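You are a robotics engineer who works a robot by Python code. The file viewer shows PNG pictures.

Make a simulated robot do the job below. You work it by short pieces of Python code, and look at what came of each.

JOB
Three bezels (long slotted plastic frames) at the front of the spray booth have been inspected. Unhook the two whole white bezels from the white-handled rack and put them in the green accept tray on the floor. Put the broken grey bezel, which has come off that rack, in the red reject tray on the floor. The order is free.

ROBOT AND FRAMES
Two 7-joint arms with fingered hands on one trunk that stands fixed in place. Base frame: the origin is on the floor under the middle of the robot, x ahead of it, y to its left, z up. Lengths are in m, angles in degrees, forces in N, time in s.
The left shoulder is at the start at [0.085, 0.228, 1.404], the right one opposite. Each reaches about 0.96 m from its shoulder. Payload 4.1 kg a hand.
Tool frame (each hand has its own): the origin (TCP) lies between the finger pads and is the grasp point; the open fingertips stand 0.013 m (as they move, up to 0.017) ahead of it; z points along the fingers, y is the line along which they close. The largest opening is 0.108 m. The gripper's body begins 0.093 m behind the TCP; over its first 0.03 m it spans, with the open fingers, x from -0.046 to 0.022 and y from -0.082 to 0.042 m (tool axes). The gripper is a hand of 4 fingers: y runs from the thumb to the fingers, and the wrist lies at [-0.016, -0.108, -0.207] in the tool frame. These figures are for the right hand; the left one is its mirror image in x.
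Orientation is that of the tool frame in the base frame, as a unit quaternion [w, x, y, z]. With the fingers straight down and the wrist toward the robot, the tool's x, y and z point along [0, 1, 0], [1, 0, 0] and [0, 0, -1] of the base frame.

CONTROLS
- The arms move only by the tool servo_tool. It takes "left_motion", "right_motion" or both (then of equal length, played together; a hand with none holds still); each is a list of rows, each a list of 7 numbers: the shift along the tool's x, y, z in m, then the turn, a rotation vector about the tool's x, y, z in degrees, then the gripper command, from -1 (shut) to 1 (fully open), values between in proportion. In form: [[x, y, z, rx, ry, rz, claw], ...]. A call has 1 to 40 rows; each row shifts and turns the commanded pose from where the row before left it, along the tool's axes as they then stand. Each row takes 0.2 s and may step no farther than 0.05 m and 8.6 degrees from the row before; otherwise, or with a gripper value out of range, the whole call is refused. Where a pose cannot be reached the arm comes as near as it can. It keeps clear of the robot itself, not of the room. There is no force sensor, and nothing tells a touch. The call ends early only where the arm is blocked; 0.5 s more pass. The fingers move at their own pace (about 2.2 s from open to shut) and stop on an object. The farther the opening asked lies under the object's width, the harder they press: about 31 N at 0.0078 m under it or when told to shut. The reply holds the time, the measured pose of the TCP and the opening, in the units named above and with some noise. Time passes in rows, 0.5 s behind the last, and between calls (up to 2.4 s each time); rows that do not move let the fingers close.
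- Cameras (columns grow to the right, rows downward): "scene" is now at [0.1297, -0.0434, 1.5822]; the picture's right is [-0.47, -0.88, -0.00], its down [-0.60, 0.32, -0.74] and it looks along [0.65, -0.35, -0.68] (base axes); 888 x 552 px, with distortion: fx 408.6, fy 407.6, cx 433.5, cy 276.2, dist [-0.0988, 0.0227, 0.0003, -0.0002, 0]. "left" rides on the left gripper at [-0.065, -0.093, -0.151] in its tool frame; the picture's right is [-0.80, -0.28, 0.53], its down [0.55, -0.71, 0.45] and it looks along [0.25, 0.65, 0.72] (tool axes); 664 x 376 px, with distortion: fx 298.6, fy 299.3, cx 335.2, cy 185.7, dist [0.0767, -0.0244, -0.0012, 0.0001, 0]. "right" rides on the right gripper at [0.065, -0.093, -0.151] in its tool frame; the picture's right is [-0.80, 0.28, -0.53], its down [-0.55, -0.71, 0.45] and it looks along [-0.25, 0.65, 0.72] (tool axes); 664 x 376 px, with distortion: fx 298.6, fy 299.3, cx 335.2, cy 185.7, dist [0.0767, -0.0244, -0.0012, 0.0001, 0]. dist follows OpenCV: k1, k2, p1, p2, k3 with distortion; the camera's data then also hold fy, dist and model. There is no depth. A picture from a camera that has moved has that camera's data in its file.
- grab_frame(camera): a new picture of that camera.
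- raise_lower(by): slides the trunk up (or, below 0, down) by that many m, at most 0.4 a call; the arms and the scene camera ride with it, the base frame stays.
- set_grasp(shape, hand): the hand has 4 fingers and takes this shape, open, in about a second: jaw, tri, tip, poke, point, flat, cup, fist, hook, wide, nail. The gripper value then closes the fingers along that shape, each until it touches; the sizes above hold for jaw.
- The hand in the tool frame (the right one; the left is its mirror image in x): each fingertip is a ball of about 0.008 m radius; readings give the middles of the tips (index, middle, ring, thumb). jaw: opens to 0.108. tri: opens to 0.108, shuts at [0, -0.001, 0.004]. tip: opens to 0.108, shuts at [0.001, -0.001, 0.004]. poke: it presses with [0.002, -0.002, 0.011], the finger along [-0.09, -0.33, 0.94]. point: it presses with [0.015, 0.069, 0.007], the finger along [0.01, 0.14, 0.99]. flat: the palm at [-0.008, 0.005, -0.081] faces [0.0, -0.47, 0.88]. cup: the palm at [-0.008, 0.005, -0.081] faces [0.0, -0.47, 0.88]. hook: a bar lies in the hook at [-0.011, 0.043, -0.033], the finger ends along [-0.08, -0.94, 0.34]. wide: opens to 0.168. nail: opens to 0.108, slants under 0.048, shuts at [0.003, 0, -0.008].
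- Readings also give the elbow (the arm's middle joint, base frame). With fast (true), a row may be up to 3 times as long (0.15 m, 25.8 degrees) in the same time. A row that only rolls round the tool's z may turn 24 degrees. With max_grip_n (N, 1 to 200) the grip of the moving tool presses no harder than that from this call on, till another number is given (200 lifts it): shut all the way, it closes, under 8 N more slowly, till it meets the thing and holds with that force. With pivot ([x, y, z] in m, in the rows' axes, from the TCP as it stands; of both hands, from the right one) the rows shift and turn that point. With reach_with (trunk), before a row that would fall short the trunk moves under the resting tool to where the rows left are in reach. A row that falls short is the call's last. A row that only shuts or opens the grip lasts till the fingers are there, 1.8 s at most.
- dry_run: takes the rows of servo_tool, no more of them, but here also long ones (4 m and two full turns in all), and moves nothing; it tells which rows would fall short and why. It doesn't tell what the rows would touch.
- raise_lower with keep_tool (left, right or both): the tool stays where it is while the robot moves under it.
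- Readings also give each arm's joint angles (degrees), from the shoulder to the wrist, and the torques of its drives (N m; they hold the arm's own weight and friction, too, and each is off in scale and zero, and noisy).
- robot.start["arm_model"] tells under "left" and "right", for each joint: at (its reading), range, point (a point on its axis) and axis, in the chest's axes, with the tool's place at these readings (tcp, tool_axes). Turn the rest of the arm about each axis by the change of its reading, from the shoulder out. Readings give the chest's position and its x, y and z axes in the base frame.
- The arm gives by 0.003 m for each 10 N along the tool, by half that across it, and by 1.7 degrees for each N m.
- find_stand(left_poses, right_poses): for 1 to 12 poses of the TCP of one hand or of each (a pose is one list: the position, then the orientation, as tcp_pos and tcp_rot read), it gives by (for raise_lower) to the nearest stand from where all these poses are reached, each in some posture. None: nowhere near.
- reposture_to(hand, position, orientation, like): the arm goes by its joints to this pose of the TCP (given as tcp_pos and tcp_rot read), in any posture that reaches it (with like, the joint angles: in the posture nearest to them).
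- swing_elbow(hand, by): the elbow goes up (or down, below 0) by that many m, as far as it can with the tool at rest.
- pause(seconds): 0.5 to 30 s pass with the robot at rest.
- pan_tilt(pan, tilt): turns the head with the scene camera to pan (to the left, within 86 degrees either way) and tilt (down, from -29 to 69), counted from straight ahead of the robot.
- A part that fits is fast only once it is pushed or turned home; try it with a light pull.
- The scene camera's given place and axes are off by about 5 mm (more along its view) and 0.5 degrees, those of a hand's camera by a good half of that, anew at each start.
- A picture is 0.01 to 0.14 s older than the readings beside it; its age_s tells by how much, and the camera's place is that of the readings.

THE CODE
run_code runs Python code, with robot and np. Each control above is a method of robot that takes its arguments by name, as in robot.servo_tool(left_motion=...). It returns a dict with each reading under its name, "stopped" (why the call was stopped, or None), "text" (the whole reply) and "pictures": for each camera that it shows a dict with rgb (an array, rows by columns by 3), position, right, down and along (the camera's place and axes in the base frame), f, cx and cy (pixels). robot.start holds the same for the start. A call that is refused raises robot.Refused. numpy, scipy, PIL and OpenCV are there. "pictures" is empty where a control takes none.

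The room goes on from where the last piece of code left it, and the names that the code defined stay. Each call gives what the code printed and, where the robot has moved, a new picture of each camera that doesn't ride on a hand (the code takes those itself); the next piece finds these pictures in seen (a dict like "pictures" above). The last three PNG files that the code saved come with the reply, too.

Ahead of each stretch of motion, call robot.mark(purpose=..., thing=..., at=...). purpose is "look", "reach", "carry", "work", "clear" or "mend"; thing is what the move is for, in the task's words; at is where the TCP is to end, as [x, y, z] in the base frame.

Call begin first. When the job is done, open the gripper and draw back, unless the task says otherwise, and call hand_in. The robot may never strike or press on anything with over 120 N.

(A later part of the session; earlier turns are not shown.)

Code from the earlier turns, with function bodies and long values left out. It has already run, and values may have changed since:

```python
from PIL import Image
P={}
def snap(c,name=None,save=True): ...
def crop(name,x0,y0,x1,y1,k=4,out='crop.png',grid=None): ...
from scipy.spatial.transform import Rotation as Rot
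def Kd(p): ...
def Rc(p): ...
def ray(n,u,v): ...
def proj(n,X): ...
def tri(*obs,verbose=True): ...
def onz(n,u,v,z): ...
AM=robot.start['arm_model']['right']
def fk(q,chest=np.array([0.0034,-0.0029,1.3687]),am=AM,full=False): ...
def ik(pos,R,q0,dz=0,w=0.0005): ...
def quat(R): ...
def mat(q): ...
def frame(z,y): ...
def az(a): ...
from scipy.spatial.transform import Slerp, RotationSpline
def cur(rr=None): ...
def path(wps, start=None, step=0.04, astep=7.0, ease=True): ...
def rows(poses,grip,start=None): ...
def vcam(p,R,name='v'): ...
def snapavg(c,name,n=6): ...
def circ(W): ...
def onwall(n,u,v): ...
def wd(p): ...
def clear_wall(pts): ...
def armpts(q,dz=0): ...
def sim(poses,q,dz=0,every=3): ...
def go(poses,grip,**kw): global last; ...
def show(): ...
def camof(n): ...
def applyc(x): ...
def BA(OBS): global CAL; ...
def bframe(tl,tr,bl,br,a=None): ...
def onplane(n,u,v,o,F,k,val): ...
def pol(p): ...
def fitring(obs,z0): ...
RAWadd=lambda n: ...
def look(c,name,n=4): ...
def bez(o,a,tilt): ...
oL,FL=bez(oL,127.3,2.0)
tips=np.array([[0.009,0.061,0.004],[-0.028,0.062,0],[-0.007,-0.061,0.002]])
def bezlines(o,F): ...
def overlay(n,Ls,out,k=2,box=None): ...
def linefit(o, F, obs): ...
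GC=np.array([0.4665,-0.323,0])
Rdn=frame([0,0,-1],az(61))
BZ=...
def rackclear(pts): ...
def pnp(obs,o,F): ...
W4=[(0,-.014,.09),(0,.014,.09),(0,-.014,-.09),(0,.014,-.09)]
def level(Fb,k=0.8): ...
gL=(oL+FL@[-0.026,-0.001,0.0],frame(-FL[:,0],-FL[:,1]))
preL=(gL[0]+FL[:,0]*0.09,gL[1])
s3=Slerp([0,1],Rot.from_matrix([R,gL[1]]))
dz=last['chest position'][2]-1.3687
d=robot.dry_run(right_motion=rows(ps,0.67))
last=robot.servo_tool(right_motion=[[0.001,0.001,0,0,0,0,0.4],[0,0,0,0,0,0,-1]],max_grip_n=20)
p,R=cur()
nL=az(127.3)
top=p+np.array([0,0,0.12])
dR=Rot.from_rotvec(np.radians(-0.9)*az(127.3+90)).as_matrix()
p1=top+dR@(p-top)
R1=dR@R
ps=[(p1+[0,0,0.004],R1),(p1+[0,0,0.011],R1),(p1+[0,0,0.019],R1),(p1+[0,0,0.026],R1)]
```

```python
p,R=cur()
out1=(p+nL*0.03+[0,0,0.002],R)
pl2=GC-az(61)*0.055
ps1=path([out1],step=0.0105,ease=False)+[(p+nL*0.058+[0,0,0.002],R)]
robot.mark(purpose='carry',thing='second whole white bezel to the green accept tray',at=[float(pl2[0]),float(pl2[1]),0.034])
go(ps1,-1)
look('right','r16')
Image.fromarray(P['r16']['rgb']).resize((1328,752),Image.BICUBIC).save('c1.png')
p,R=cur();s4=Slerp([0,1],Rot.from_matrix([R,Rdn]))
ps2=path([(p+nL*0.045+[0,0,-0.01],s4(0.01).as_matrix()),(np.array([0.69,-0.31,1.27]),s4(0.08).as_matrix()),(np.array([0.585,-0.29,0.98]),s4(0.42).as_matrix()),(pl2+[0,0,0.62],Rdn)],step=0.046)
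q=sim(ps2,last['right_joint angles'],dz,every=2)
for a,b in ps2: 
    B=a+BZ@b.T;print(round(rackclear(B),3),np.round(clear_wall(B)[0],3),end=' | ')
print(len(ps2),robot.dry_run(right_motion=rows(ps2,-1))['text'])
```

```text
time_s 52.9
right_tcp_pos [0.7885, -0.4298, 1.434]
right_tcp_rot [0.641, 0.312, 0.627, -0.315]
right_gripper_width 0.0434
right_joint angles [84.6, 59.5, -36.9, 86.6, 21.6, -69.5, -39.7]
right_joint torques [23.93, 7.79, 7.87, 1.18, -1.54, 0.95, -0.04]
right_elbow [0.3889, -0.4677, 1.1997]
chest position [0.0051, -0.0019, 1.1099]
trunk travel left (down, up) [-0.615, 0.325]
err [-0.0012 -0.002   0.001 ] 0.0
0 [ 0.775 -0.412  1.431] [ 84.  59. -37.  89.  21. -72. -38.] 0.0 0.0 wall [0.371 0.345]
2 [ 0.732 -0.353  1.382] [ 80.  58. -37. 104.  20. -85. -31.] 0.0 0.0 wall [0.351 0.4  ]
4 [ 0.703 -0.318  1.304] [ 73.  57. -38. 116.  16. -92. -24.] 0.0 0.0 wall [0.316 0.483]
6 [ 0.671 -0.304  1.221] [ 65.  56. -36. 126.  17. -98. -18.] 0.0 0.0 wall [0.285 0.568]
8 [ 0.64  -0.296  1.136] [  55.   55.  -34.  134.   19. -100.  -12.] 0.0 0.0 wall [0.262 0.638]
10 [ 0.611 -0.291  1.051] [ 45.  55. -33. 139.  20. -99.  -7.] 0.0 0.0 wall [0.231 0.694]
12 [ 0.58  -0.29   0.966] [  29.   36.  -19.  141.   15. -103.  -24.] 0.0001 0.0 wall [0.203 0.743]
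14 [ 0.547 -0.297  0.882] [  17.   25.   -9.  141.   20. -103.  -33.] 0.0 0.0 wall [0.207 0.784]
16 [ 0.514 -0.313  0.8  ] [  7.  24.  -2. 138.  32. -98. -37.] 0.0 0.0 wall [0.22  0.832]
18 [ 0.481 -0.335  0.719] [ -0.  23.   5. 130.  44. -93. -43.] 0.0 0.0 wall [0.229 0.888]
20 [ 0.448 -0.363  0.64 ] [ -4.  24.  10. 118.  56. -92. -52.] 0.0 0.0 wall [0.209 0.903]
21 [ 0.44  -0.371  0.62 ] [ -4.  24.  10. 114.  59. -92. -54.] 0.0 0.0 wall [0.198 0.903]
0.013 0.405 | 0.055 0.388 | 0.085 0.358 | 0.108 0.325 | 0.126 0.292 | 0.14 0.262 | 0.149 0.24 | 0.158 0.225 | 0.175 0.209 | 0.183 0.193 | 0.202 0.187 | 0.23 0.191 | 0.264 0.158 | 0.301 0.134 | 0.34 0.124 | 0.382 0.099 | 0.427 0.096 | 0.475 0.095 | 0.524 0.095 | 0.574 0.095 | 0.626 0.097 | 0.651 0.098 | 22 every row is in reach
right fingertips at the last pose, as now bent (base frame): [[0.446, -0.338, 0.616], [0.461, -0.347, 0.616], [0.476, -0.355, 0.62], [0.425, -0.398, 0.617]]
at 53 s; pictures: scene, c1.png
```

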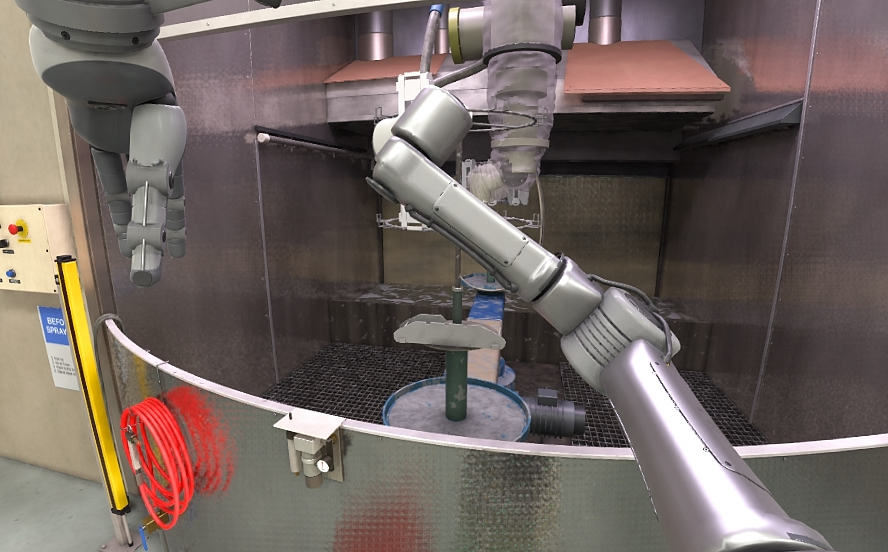

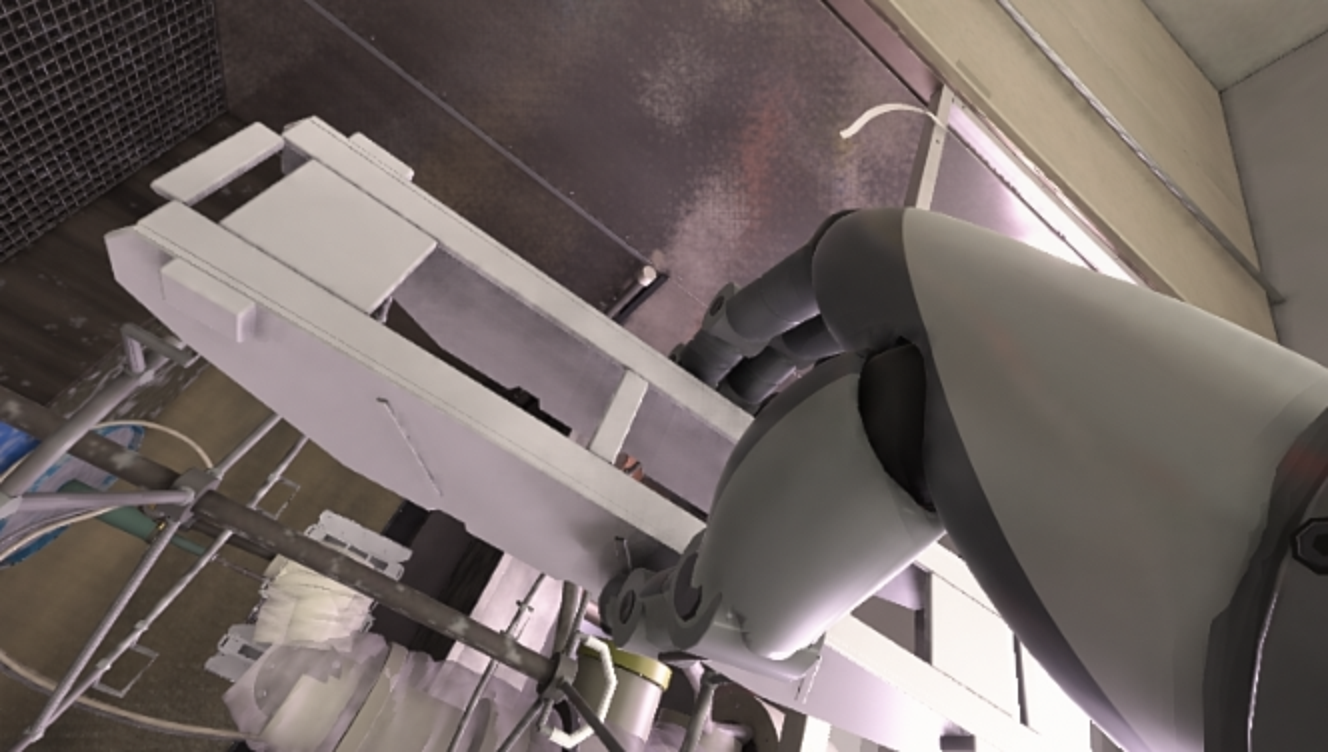

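```python
ps2=path([(p+nL*0.045+[0,0,-0.01],s4(0.01).as_matrix()),(np.array([0.695,-0.305,1.27]),s4(0.08).as_matrix()),(np.array([0.62,-0.26,0.97]),s4(0.46).as_matrix()),(np.array([0.53,-0.295,0.76]),s4(0.8).as_matrix()),(pl2+[0,0,0.61],Rdn)],step=0.046)
q=sim(ps2,last['right_joint angles'],dz,every=2)
cl=[clear_wall(a+BZ@b.T)[0] for a,b in ps2];print(np.round(cl,3))
d=robot.dry_run(right_motion=rows(ps2,-1));print(d['text'])
assert min(cl)>0.07 and 'every row is in reach' in d['text']
go(ps2,-1)
assert last['stopped'] is None
last=robot.raise_lower(by=-0.4);print(last['stopped']);show()
look('right','r17');look('left','l17')
Image.fromarray(P['r17']['rgb']).resize((1328,752),Image.BICUBIC).save('c1.png')
crop('l17',520,210,664,376,5,'c3.png',grid=10)
```

```text
0 [ 0.775 -0.412  1.431] [ 84.  59. -37.  89.  21. -72. -38.] 0.0 0.0 wall [0.371 0.345]
2 [ 0.733 -0.354  1.383] [ 80.  58. -37. 104.  20. -84. -31.] 0.0 0.0 wall [0.351 0.398]
4 [ 0.707 -0.317  1.307] [ 73.  56. -38. 115.  16. -92. -24.] 0.0 0.0 wall [0.317 0.48 ]
6 [ 0.682 -0.294  1.225] [ 66.  54. -38. 124.  16. -98. -18.] 0.0 0.0 wall [0.287 0.564]
8 [ 0.662 -0.276  1.14 ] [  59.   52.  -36.  129.   19. -100.  -12.] 0.0 0.0 wall [0.262 0.631]
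10 [ 0.643 -0.265  1.054] [ 50.  50. -35. 133.  21. -99.  -8.] 0.0 0.0 wall [0.23  0.683]
12 [ 0.62  -0.26   0.969] [ 40.  49. -34. 135.  23. -94.  -5.] 0.0 0.0 wall [0.197 0.73 ]
14 [ 0.589 -0.267  0.886] [ 28.  50. -30. 136.  29. -86.  -5.] 0.0 0.0 wall [0.198 0.772]
16 [ 0.553 -0.283  0.806] [ 17.  52. -25. 134.  38. -76.  -9.] 0.0 0.0 wall [0.212 0.819]
18 [ 0.514 -0.305  0.729] [  7.  54. -22. 129.  49. -66. -16.] 0.0 0.0 wall [0.225 0.876]
20 [ 0.472 -0.339  0.659] [ -1.  56. -20. 122.  61. -57. -28.] 0.0 0.0 wall [0.219 0.902]
22 [ 0.44  -0.371  0.61 ] [ -4.  57. -19. 114.  74. -54. -40.] 0.0 0.0 wall [0.198 0.903]
[0.405 0.389 0.359 0.327 0.294 0.264 0.243 0.229 0.212 0.195 0.188 0.188 0.153 0.126 0.114 0.09  0.087 0.089 0.092 0.094 0.095 0.097 0.098]
every row is in reach
right fingertips at the last pose, as now bent (base frame): [[0.446, -0.339, 0.606], [0.461, -0.348, 0.606], [0.476, -0.356, 0.61], [0.425, -0.399, 0.607]]
time_s 58.7
right_tcp_pos [0.4391, -0.3663, 0.6092]
right_tcp_rot [0.001, 0.25, 0.968, 0.0]
right_gripper_width 0.0434
right_joint angles [-4.1, 58.8, -20.7, 115.1, 73.2, -52.5, -38.8]
right_joint torques [8.2, 14.64, 8.2, 6.58, -0.74, 0.67, 0.04]
right_elbow [0.0764, -0.5607, 0.8987]
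chest position [0.0032, -0.0023, 1.1081]
trunk travel left (down, up) [-0.615, 0.325]
err [-0.0007  0.0048 -0.0008] 0.12
None
time_s 64.2
right_tcp_pos [0.4392, -0.3661, 0.2103]
right_tcp_rot [0.002, 0.25, 0.968, 0.0]
right_gripper_width 0.0432
right_joint angles [-4.1, 58.4, -20.4, 114.7, 73.2, -52.8, -39.2]
right_joint torques [8.5, 14.2, 7.92, 6.2, -0.71, 0.67, -0.03]
right_elbow [0.0755, -0.5595, 0.4999]
chest position [0.002, -0.0017, 0.7113]
trunk travel left (down, up) [-0.215, 0.725]
at 64 s; pictures: scene, c1.png, c3.png
```

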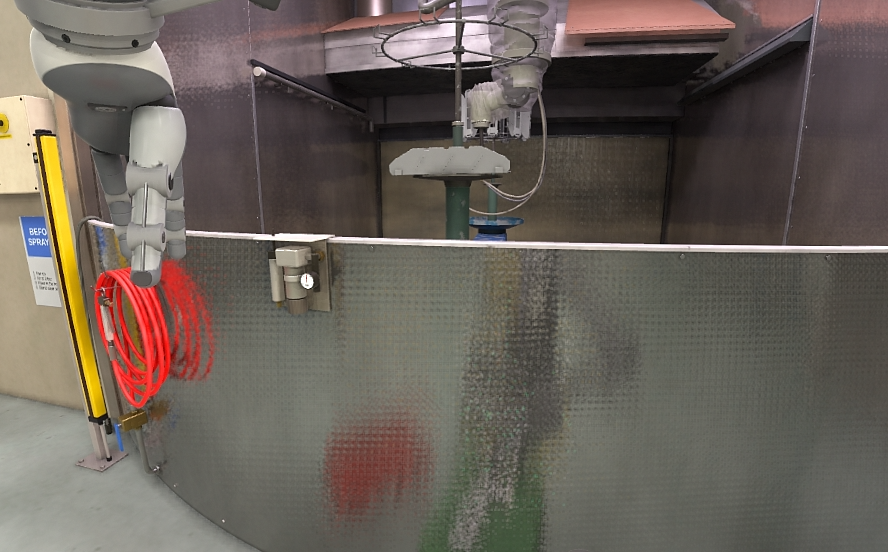

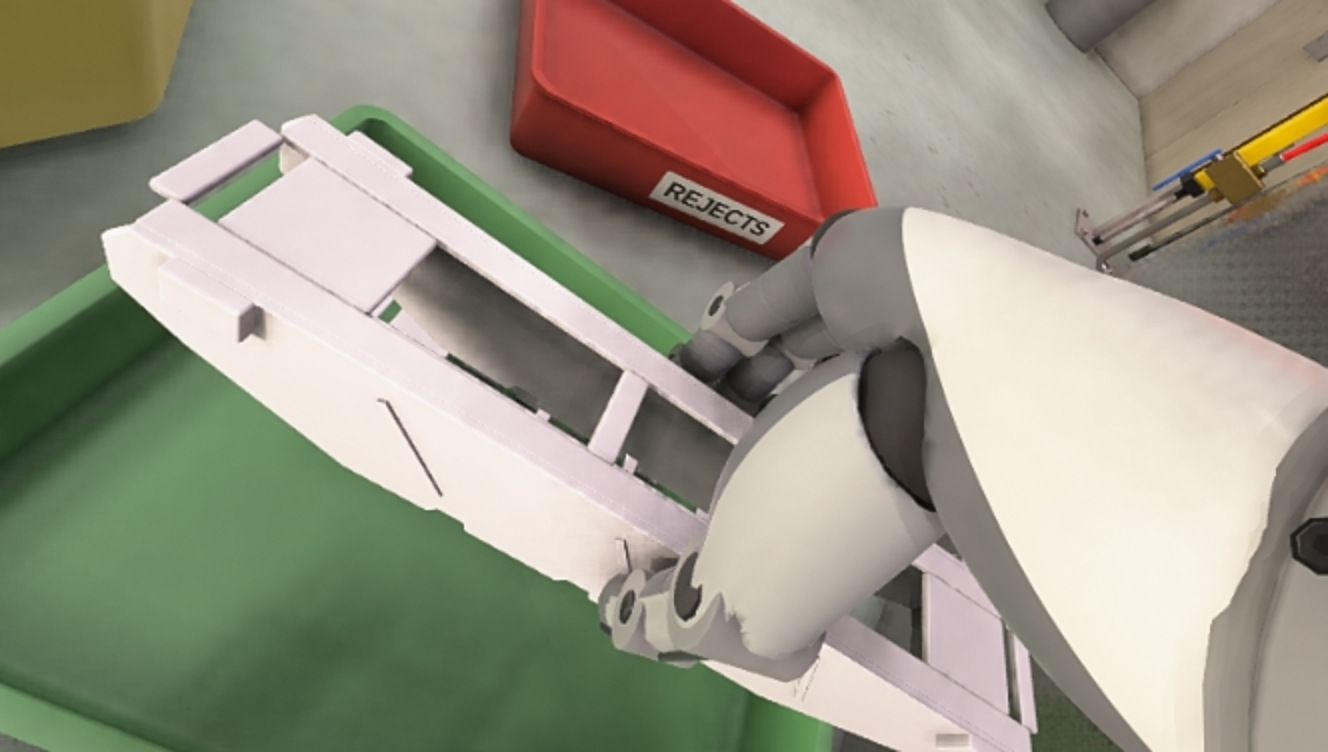

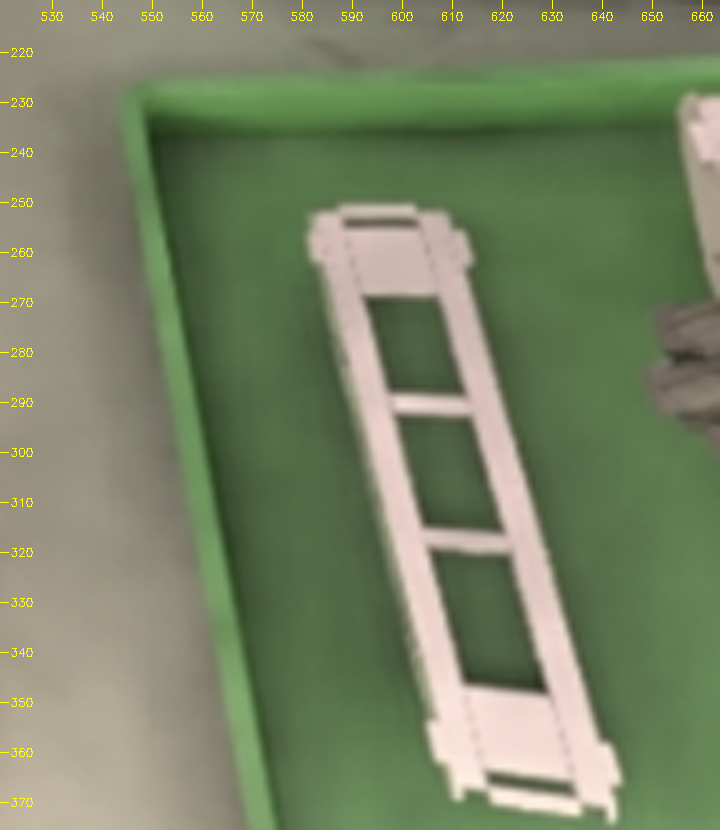

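```python
Ft=np.array([az(-29),az(61),[0,0,1]]).T
for u,v in [(0,341.5),(70,373),(0,183),(50,151),(184,59),(300,140),(405,358)]: print((u,v),Ft.T@(onz('r17',u,v,0.078)-GC))
p,R=cur();F0=R@np.array([[0,0,-1],[0,-1,0],[-1,0,0]]).T
ob2,Fb2=pnp([('r17',463,285.3,W4[0]),('r17',462.3,331.3,W4[1]),('r17',218.3,121.3,W4[2]),('r17',184.8,156.3,W4[3]),('r17',172.5,232,(-.056,.026)),('r17',210,252.8,(-.056,.026)),('r17',410,360,(-.056,.026))],p+[0,0,0.026],F0)
print(R.T@(ob2-p),Rot.from_matrix(F0.T@Fb2).as_rotvec(degrees=True),Ft.T@(ob2-GC))
print([ (ob2+Fb2@[-.056,t,h]-p).round(4) for t in(-.026,.026) for h in(-.076,.076)])
overlay('r17',bezlines(ob2,Fb2),'c1.png')
```

```text
(0, 341.5) [-0.1291 -0.1434  0.078 ]
(70, 373) [-0.0866 -0.1455  0.078 ]
(0, 183) [-0.2014 -0.0651  0.078 ]
(50, 151) [-0.2002 -0.0281  0.078 ]
(184, 59) [-0.1999  0.1429  0.078 ]
(300, 140) [-0.0388  0.1467  0.078 ]
(405, 358) [ 0.1822 -0.0364  0.078 ]
[-0.1  0.4  0.3 -1.4  0.1 -0.6 -0.2  1.2  0.  -0.8  1.2]
[ 0.0017 -0.0004 -0.0252] [ 0.6293 -0.6744  1.4643] [-0.0048 -0.0513  0.2355]
[array([-0.056 ,  0.061 , -0.0295]), array([ 0.0778, -0.0112, -0.0307]), array([-0.0807,  0.0152, -0.0309]), array([ 0.0531, -0.0569, -0.0321])]
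at 64 s; pictures: c1.png
```

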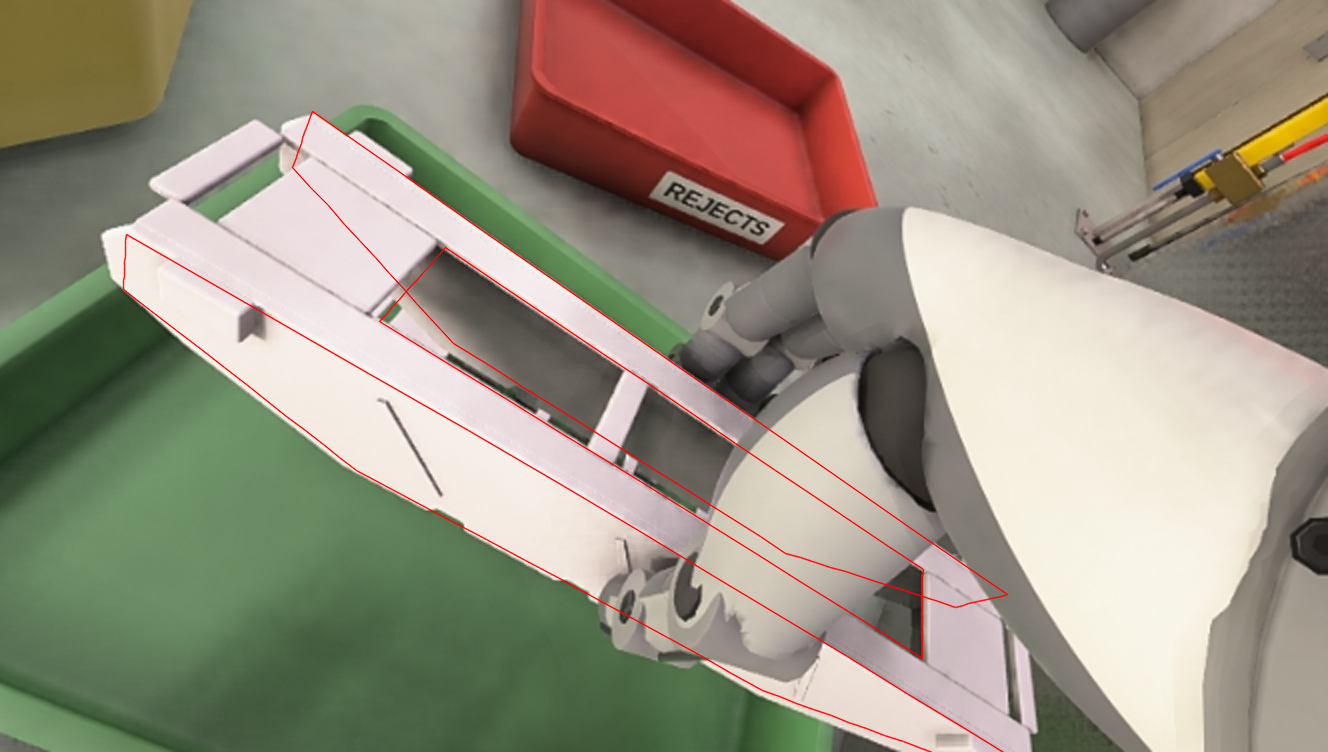

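```python
Rp=level(Fb2)@R
tg=GC-az(61)*0.058-az(-29)*0.003
ps=path([(tg+[0,0,0.065],Rp)],step=0.04)+[(tg+[0,0,z],Rp) for z in (0.050,0.040,0.0345)]
d=robot.dry_run(right_motion=rows(ps,-1));print(d['text'])
assert 'every row is in reach' in d['text']
go(ps,-1)
look('right','r18')
Image.fromarray(P['r18']['rgb']).resize((1328,752),Image.BICUBIC).save('c1.png')
```

```text
every row is in reach
right fingertips at the last pose, as now bent (base frame): [[0.44, -0.345, 0.029], [0.457, -0.354, 0.029], [0.472, -0.362, 0.033], [0.421, -0.404, 0.031]]
time_s 67.0
right_tcp_pos [0.4332, -0.3716, 0.0348]
right_tcp_rot [-0.001, 0.249, 0.968, -0.01]
right_gripper_width 0.0432
right_joint angles [1.2, 44.5, -30.1, 86.0, 75.4, -43.9, -61.1]
right_joint torques [8.35, 12.92, 5.7, 5.55, -0.64, 0.41, -0.08]
right_elbow [0.1087, -0.4959, 0.4249]
chest position [0.0019, -0.0015, 0.7114]
trunk travel left (down, up) [-0.215, 0.725]
err [-0.0026  0.0007  0.0003] 0.43
at 67 s; pictures: scene, c1.png
```

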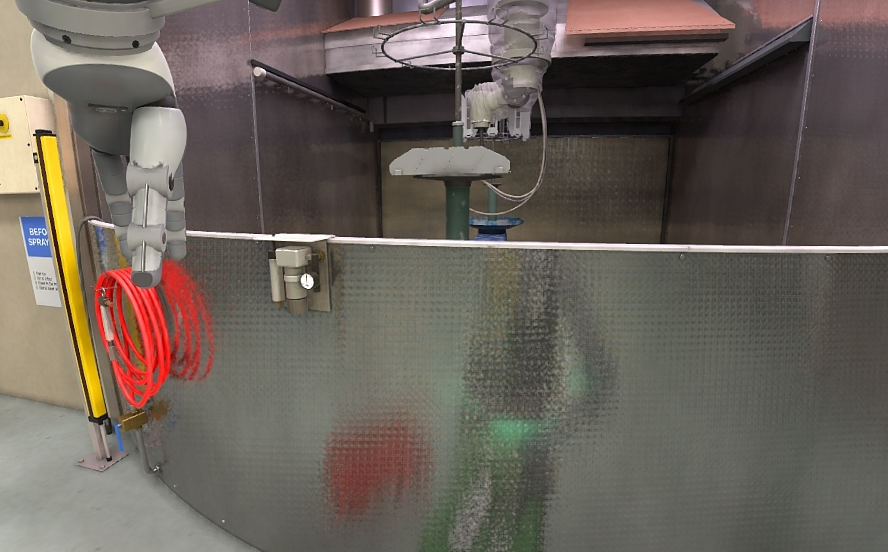

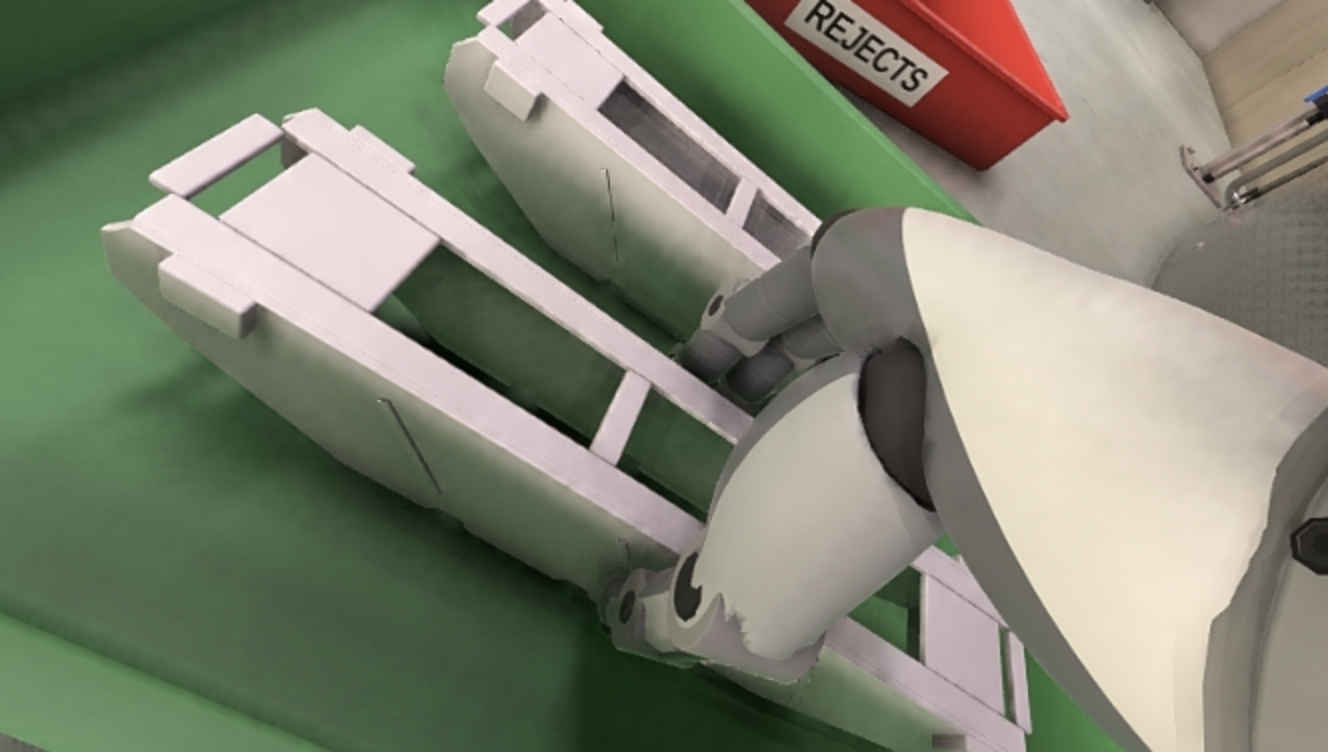

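```python
p,R=cur()
robot.mark(purpose='clear',thing='second whole white bezel in the green accept tray',at=[float(p[0]),float(p[1]),0.235])
ps=path([(p+[0,0,0.10],R),(p+[0,0,0.20],R)],step=0.04)
go([(p,R)]+ps,0.5)
look('right','r19');look('scene','s19')
Image.fromarray(P['r19']['rgb']).resize((1328,752),Image.BICUBIC).save('c1.png')
crop('s19',380,125,520,195,9,'c2.png',grid=10)
crop('s12',380,295,520,365,9,'c3.png',grid=10)
```

```text
time_s 70.2
right_tcp_pos [0.4326, -0.3742, 0.2342]
right_tcp_rot [0.0, 0.25, 0.968, -0.011]
right_gripper_width 0.0801
right_joint angles [-4.8, 61.9, -19.0, 118.5, 73.8, -53.7, -36.0]
right_joint torques [8.08, 15.24, 8.27, 5.58, -0.76, 0.5, -0.04]
right_elbow [0.0738, -0.5737, 0.5159]
chest position [0.0023, -0.0019, 0.7081]
trunk travel left (down, up) [-0.215, 0.725]
err [-0.0006 -0.0026 -0.0006] 0.2
at 70 s; pictures: scene, c1.png, c2.png, c3.png
```

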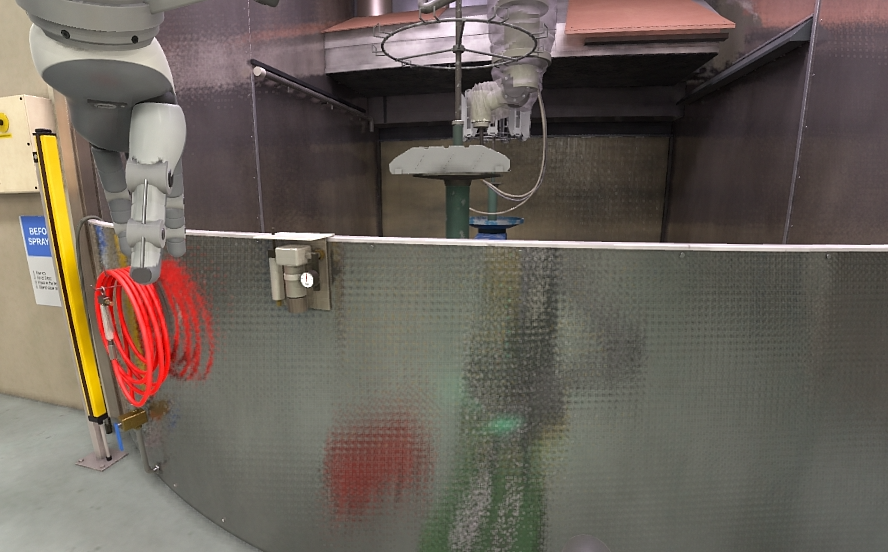

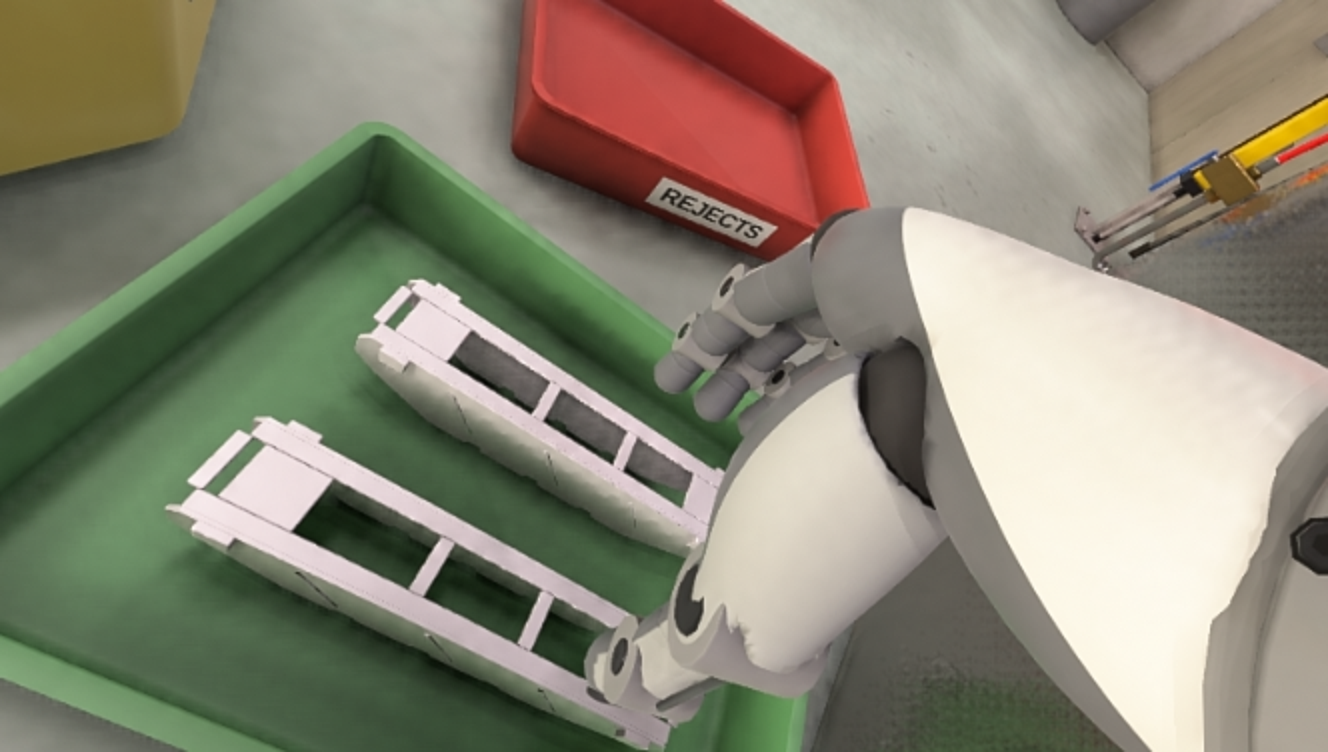

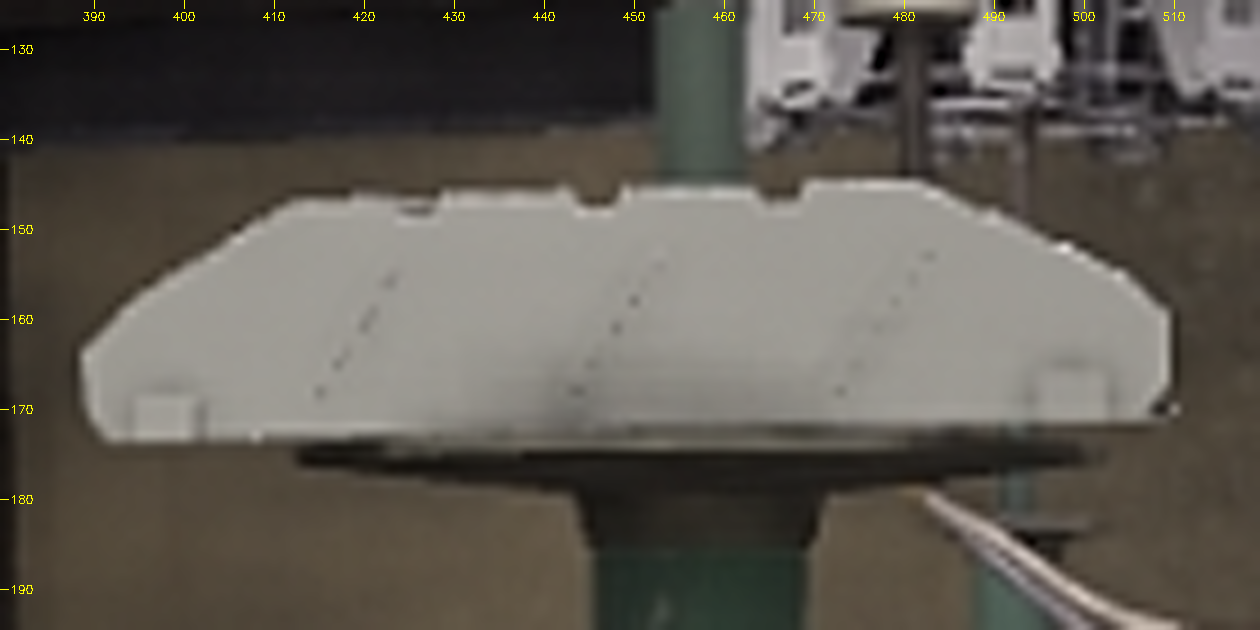

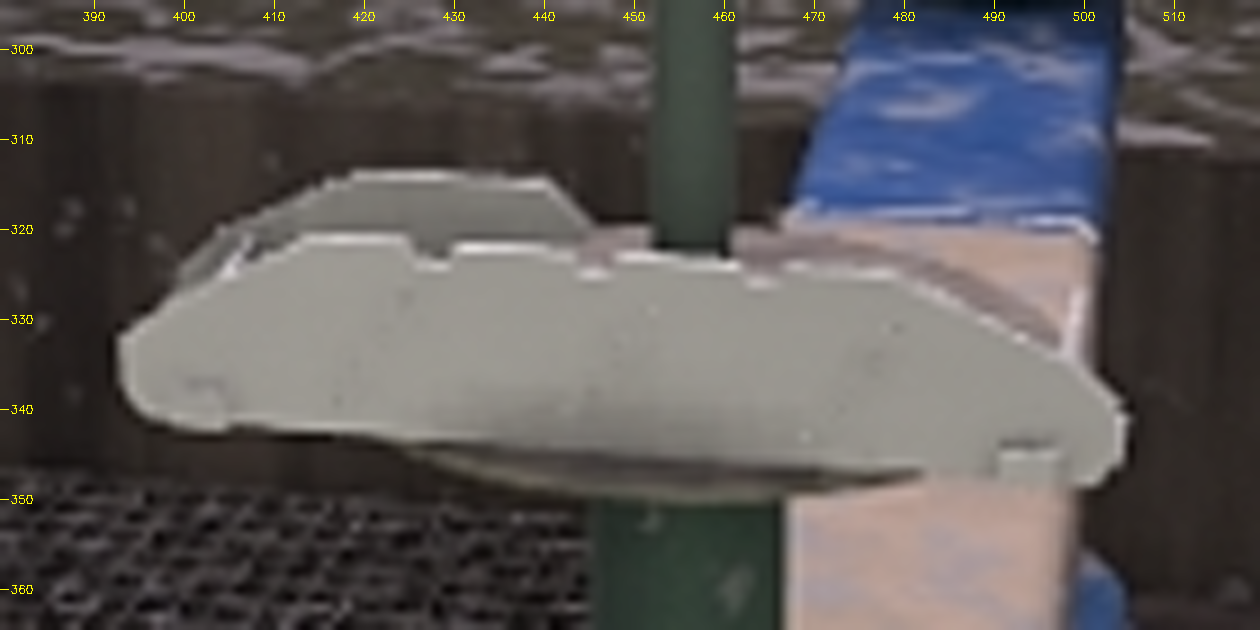

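```python
n1=tri(('s19',426,148.5),('s12',427.5,324),('s1',428.5,420),('r1',167.5,179))
n2=tri(('s19',446,147.5),('s12',445.5,325),('s1',445,422),('r1',163.5,198))
n3=tri(('s19',466,147),('s12',464,326),('s1',462.5,424),('r1',159,216))
tl=tri(('s19',389,163.5),('s12',393,332.5),('s1',396,426),('r1',163.5,153))
tr=tri(('s19',509.5,159),('s12',504.5,340),('s1',499,436),('r1',141,267))
bk=tri(('s12',440,314.5),('s1',440,409),('l0',591,32))
uG=(tr-tl);uG[2]=0;uG/=np.linalg.norm(uG);vG=np.cross([0,0,1],uG);FG=np.array([uG,vG,[0,0,1]]).T
oG=(tl+tr)/2;oG[2]=0;print(oG,uG,vG,np.degrees(np.arctan2(vG[1],vG[0])))
for x in (n1,n2,n3,tl,tr,bk,np.array([0.945,-0.629,0])): print(FG.T@(x-oG))
print('bottom',[onplane('s19',u,v,oG,FG,1,0).round(4) for u,v in [(410,173.3),(450,172.3),(490,171.3)]])
print('top',[onplane('s19',u,v,oG,FG,1,0).round(4) for u,v in [(412,146.8),(457,145),(481,144.3)]])
print('far wall r1',[onplane('r1',u,v,oG,FG,1,0.05).round(4) for u,v in [(183,161.5),(186,165),(190.5,177),(181.5,200.5),(176.5,211),(173.5,211),(169,220),(166,240)]])
print('far wall l0',[onplane('l0',u,v,oG,FG,1,0.05).round(4) for u,v in [(535,53),(563,37),(591,32),(599,35),(598,38),(607,39.5),(605,43),(613,45.5)]])
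print('far wall s1',[onplane('s1',u,v,oG,FG,1,0.05).round(4) for u,v in [(420,407),(440,409),(444,413),(443,416),(450,419)]])
print('pole r',[onplane('s12',u,v,oG,FG,1,0.09).round(4) for u,v in [(452,315),(461,315)]])
```

```text
[ 0.9262 -0.5291  1.0577] [array([-0.3,  0.2]), array([-0.1, -1. ]), array([-0.4,  0.3]), array([-0.6,  1.1])]
[ 0.8942 -0.5599  1.058 ] [array([-0.5,  0.4]), array([ 0.2, -0.8]), array([0.2, 0.4]), array([-0.2,  0.1])]
[ 0.8616 -0.5892  1.059 ] [array([-0.6, -0.2]), array([ 0. , -0.6]), array([-0.2,  0.6]), array([-0.1,  0.9])]
[ 0.9874 -0.4684  1.0276] [array([-0.3,  0. ]), array([ 0.2, -0.3]), array([0. , 0.4]), array([0.2, 0. ])]
[ 0.7979 -0.6568  1.0323] [array([-0.5,  0. ]), array([-0.5, -1.4]), array([0.6, 1.7]), array([0.7, 0.3])]
[ 0.9479 -0.5787  1.0642] [array([-0. ,  0.1]), array([-0.1, -0.2]), array([0.2, 0.1])]
[ 0.8926 -0.5626  0.    ] [-0.7093 -0.7049  0.    ] [ 0.7049 -0.7093  0.    ] -45.17631674351272
[-0.0474 -0.0001  1.0577]
[-0.003  -0.0008  1.058 ]
[ 0.0408 -0.003   1.059 ]
[-0.1336  0.      1.0276]
[0.1336 0.     1.0323]
[-0.0278  0.0504  1.0642]
[0.0097 0.084  0.    ]
bottom [array([-0.0841,  0.    ,  1.005 ]), array([0.0068, 0.    , 1.0058]), array([0.0939, 0.    , 1.007 ])]
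top [array([-0.0786,  0.    ,  1.0626]), array([0.0221, 0.    , 1.0636]), array([0.0739, 0.    , 1.0638])]
far wall r1 [array([-0.1382,  0.05  ,  1.0259]), array([-0.1219,  0.05  ,  1.0391]), array([-0.0782,  0.05  ,  1.0615]), array([-0.0233,  0.05  ,  1.042 ]), array([-0.001 ,  0.05  ,  1.0304]), array([-0.0046,  0.05  ,  1.02  ]), array([0.014 , 0.05  , 1.0097]), array([0.0614, 0.05  , 1.0114])]
far wall l0 [array([-0.1353,  0.05  ,  1.0286]), array([-0.0783,  0.05  ,  1.0646]), array([-0.0282,  0.05  ,  1.0648]), array([-0.0138,  0.05  ,  1.0522]), array([-0.015 ,  0.05  ,  1.0439]), array([0.0008, 0.05  , 1.0352]), array([-0.0018,  0.05  ,  1.0257]), array([0.0126, 0.05  , 1.0145])]
far wall s1 [array([-0.0819,  0.05  ,  1.0629]), array([-0.0274,  0.05  ,  1.0638]), array([-0.0166,  0.05  ,  1.0533]), array([-0.0193,  0.05  ,  1.044 ]), array([-0.0005,  0.05  ,  1.0375])]
pole r [array([-0.0049,  0.09  ,  1.0526]), array([0.0184, 0.09  , 1.0541])]
at 70 s; pictures: none, as the robot has not moved
```

```python
def Rg(a,b,c=0):
    R0=frame([0,0,-1],vG)
    return Rot.from_rotvec(np.radians(c)*np.array([0,0,1.])).as_matrix()@Rot.from_rotvec(np.radians(a)*uG).as_matrix()@Rot.from_rotvec(np.radians(b)*vG).as_matrix()@R0
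print(FG.T@Rg(20,0),FG.T@Rg(0,30))
qs=np.array([60,40,-30,30,30,-50,-30.])
for nm,uv in [('A',(-0.045,0.025,1.04)),('B',(0.0,0.0,1.04))]:
    T=oG+FG@uv
    for a in (10,15,20,25,30):
        row=[]
        for b,c in [(0,0),(20,0),(35,0),(50,0),(20,8),(35,8),(50,8)]:
            R=Rg(a,b,c);w=T+R@[-0.016,-0.108,-0.207];dz_=w[2]-1.374
            q,e,ea=ik(T,R,qs,dz_)
            row.append(f'b{b}c{c}: {np.linalg.norm(w[:2]-[0.083,-0.238]):.3f} el{q[3]:.0f} e{e*1000:.0f}')
        print(nm,a,' | '.join(row))
crop('s1',570,20,810,280,4,'c1.png',grid=10)
```

```text
[[-1.     -0.     -0.    ]
 [ 0.      0.9397  0.342 ]
 [ 0.      0.342  -0.9397]] [[-0.866  0.    -0.5  ]
 [-0.     1.     0.   ]
 [ 0.5    0.    -0.866]]
A 10 b0c0: 0.779 el21 e25 | b20c0: 0.751 el21 e10 | b35c0: 0.739 el21 e3 | b50c0: 0.733 el19 e0 | b20c8: 0.756 el21 e13 | b35c8: 0.751 el21 e10 | b50c8: 0.752 el21 e10
A 15 b0c0: 0.766 el21 e18 | b20c0: 0.738 el21 e2 | b35c0: 0.728 el21 e0 | b50c0: 0.725 el30 e0 | b20c8: 0.743 el21 e5 | b35c8: 0.740 el21 e3 | b50c8: 0.744 el21 e6
A 20 b0c0: 0.753 el21 e11 | b20c0: 0.727 el18 e0 | b35c0: 0.718 el32 e0 | b50c0: 0.718 el36 e0 | b20c8: 0.730 el15 e0 | b35c8: 0.729 el22 e0 | b50c8: 0.737 el21 e2
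A 25 b0c0: 0.742 el21 e4 | b20c0: 0.716 el30 e0 | b35c0: 0.709 el38 e0 | b50c0: 0.712 el40 e0 | b20c8: 0.719 el30 e0 | b35c8: 0.720 el34 e0 | b50c8: 0.731 el26 e0
A 30 b0c0: 0.732 el16 e0 | b20c0: 0.707 el35 e0 | b35c0: 0.702 el41 e0 | b50c0: 0.708 el43 e0 | b20c8: 0.709 el36 e0 | b35c8: 0.712 el39 e0 | b50c8: 0.726 el34 e0
B 10 b0c0: 0.736 el21 e1 | b20c0: 0.711 el37 e0 | b35c0: 0.700 el46 e0 | b50c0: 0.696 el50 e0 | b20c8: 0.717 el35 e0 | b35c8: 0.714 el40 e0 | b50c8: 0.717 el41 e0
B 15 b0c0: 0.723 el24 e0 | b20c0: 0.698 el44 e0 | b35c0: 0.689 el51 e0 | b50c0: 0.688 el54 e0 | b20c8: 0.703 el43 e0 | b35c8: 0.702 el47 e0 | b50c8: 0.708 el46 e0
B 20 b0c0: 0.710 el34 e0 | b20c0: 0.686 el49 e0 | b35c0: 0.679 el54 e0 | b50c0: 0.681 el57 e0 | b20c8: 0.690 el49 e0 | b35c8: 0.692 el52 e0 | b50c8: 0.701 el50 e0
B 25 b0c0: 0.698 el40 e0 | b20c0: 0.675 el53 e0 | b35c0: 0.670 el57 e0 | b50c0: 0.676 el59 e0 | b20c8: 0.679 el53 e0 | b35c8: 0.683 el55 e0 | b50c8: 0.695 el53 e0
B 30 b0c0: 0.688 el44 e0 | b20c0: 0.666 el55 e0 | b35c0: 0.663 el60 e0 | b50c0: 0.671 el61 e0 | b20c8: 0.669 el57 e0 | b35c8: 0.675 el58 e0 | b50c8: 0.690 el56 e0
at 70 s; pictures: c1.png
```

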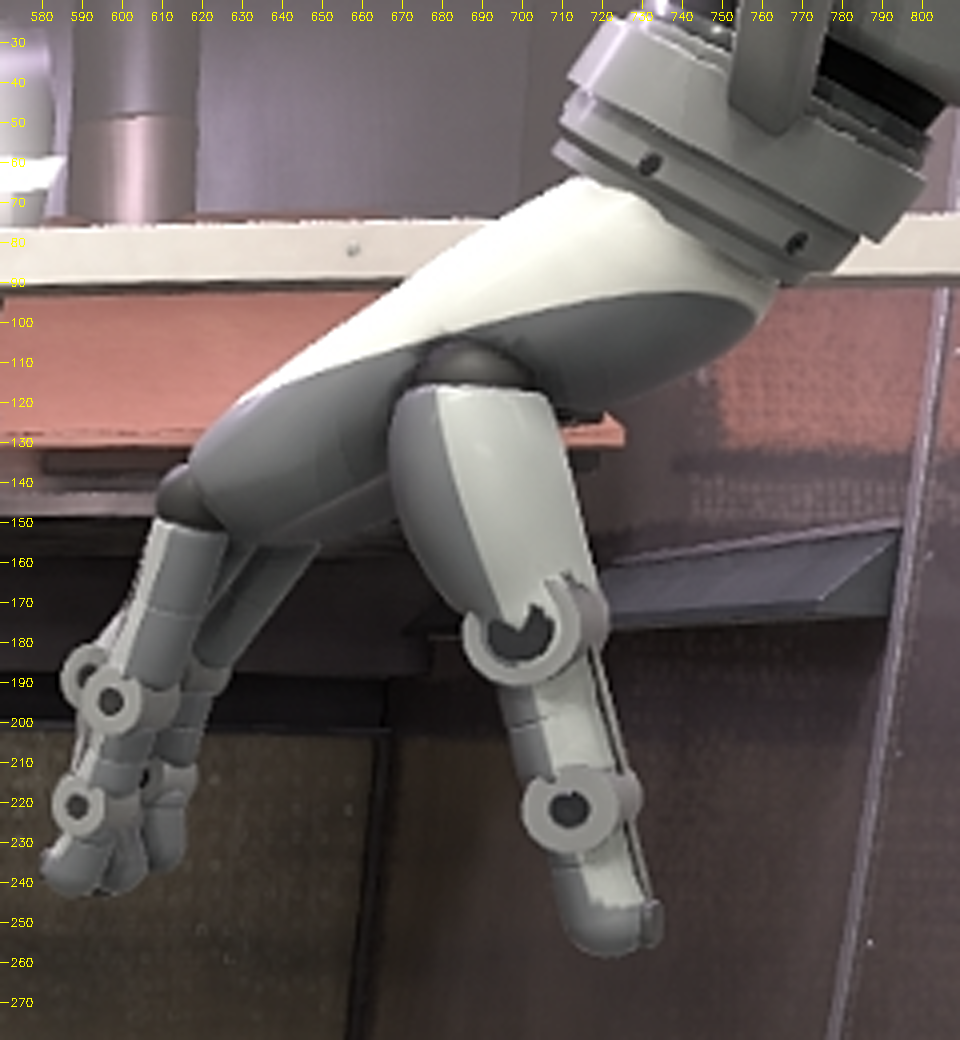

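```python
def toolpt(n,u,v,x,tp,tR):
    return onplane(n,u,v,tp,tR,0,x).round(4)
tp=np.array([0.3382,-0.4172,1.5852]);tR=mat([-0.002,0.707,0.707,0.001])
print('open index',[toolpt('s1',u,v,x,tp,tR) for u,v,x in [(617,143,.009),(597.5,195,.018),(589,221,.017),(588,237,.009)]])
print('open thumb',[toolpt('s1',u,v,x,tp,tR) for u,v,x in [(688,115,.005),(700,178,.012),(712,222,.006),(721,250,-.007)]])
p,R=cur()
print('0.08 index',[toolpt('r19',u,v,x,p,R) for u,v,x in [(420,125,.009),(362.5,142.5,.018),(342.5,165.5,.017),(337,186,.009)]])
print('0.08 thumb',[toolpt('r19',u,v,x,p,R) for u,v,x in [(344,300,.012),(309.5,328,.006)]])
print(last['right_fingertips'])
pc=np.array([0.4332,-0.3716,0.0348]);Rc_=mat([-0.001,0.249,0.968,-0.01])
print('0.044',[toolpt('r18',u,v,x,pc,Rc_) for u,v,x in [(357.5,152.5,.018),(338,176,.017),(343,293,.012),(313.5,303,.006)]])
```

```text
open index [array([ 0.009 ,  0.0362, -0.0878]), array([ 0.018 ,  0.0481, -0.0387]), array([ 0.017 ,  0.0569, -0.0128]), array([0.009 , 0.0629, 0.0044])]
open thumb [array([ 0.005 , -0.0271, -0.106 ]), array([ 0.012 , -0.0446, -0.0542]), array([ 0.006 , -0.055 , -0.0194]), array([-0.007 , -0.0594,  0.0038])]
0.08 index [array([ 0.009 ,  0.0465, -0.0761]), array([ 0.018 ,  0.0644, -0.0304]), array([ 0.017 ,  0.0597, -0.0069]), array([0.009 , 0.056 , 0.0104])]
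0.08 thumb [array([ 0.012 , -0.0479, -0.0528]), array([ 0.006 , -0.0514, -0.0176])]
[[0.0089, 0.0477, 0.0038], [-0.0093, 0.0483, 0.005], [-0.0271, 0.0475, 0.001], [-0.0053, -0.048, 0.0034]]
0.044 [array([ 0.018 ,  0.0479, -0.0335]), array([ 0.017 ,  0.0415, -0.0125]), array([ 0.012 , -0.0477, -0.0538]), array([ 0.006 , -0.0421, -0.0169])]
at 70 s; pictures: none, as the robot has not moved
```

```python
def skel(q,chest):
    R=np.eye(3);t=np.zeros(3);pts=[];axs=[]
    for i in range(7):
        a=np.array(AM['axis'][i]);a=a/np.linalg.norm(a);p=np.array(AM['point'][i])
        pts.append(R@p+t+chest);axs.append(R@a)
        Ri=Rot.from_rotvec(a*np.radians(q[i]-AM['at'][i])).as_matrix();t=R@(p-Ri@p)+t;R=R@Ri
    return np.array(pts),np.array(axs)
def circle3(c,r,n):
    o=P[n]['position'];d=c-o;d/=np.linalg.norm(d);a=np.cross(d,[0,0,1]);a/=np.linalg.norm(a);b=np.cross(d,a)
    return [c+r*(np.cos(t)*a+np.sin(t)*b) for t in np.linspace(0,2*np.pi,25)]
for n,q,ch,out,box in [('s13',[80.8,59.7,-36.3,79.7,20.3,-59.6,-41.4],[0.0044,-0.0005,1.107],'c1.png',(340,80,620,340)),('s2',[28.1,61.6,15.7,90,95,-44.5,-118.2],[0.0054,-0.0024,1.3682],'c2.png',(460,240,740,480))]:
    J,A=skel(q,np.array(ch))
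    overlay(n,[[J[3],J[4],J[5],J[6]],[J[5]-0.08*A[5],J[5]+0.08*A[5]],circle3(J[5],0.05,n),circle3(J[5],0.09,n),circle3(J[5]+0.08*A[5],0.005,n)],out,4,box)
```

```text
at 70 s; pictures: c1.png, c2.png
```

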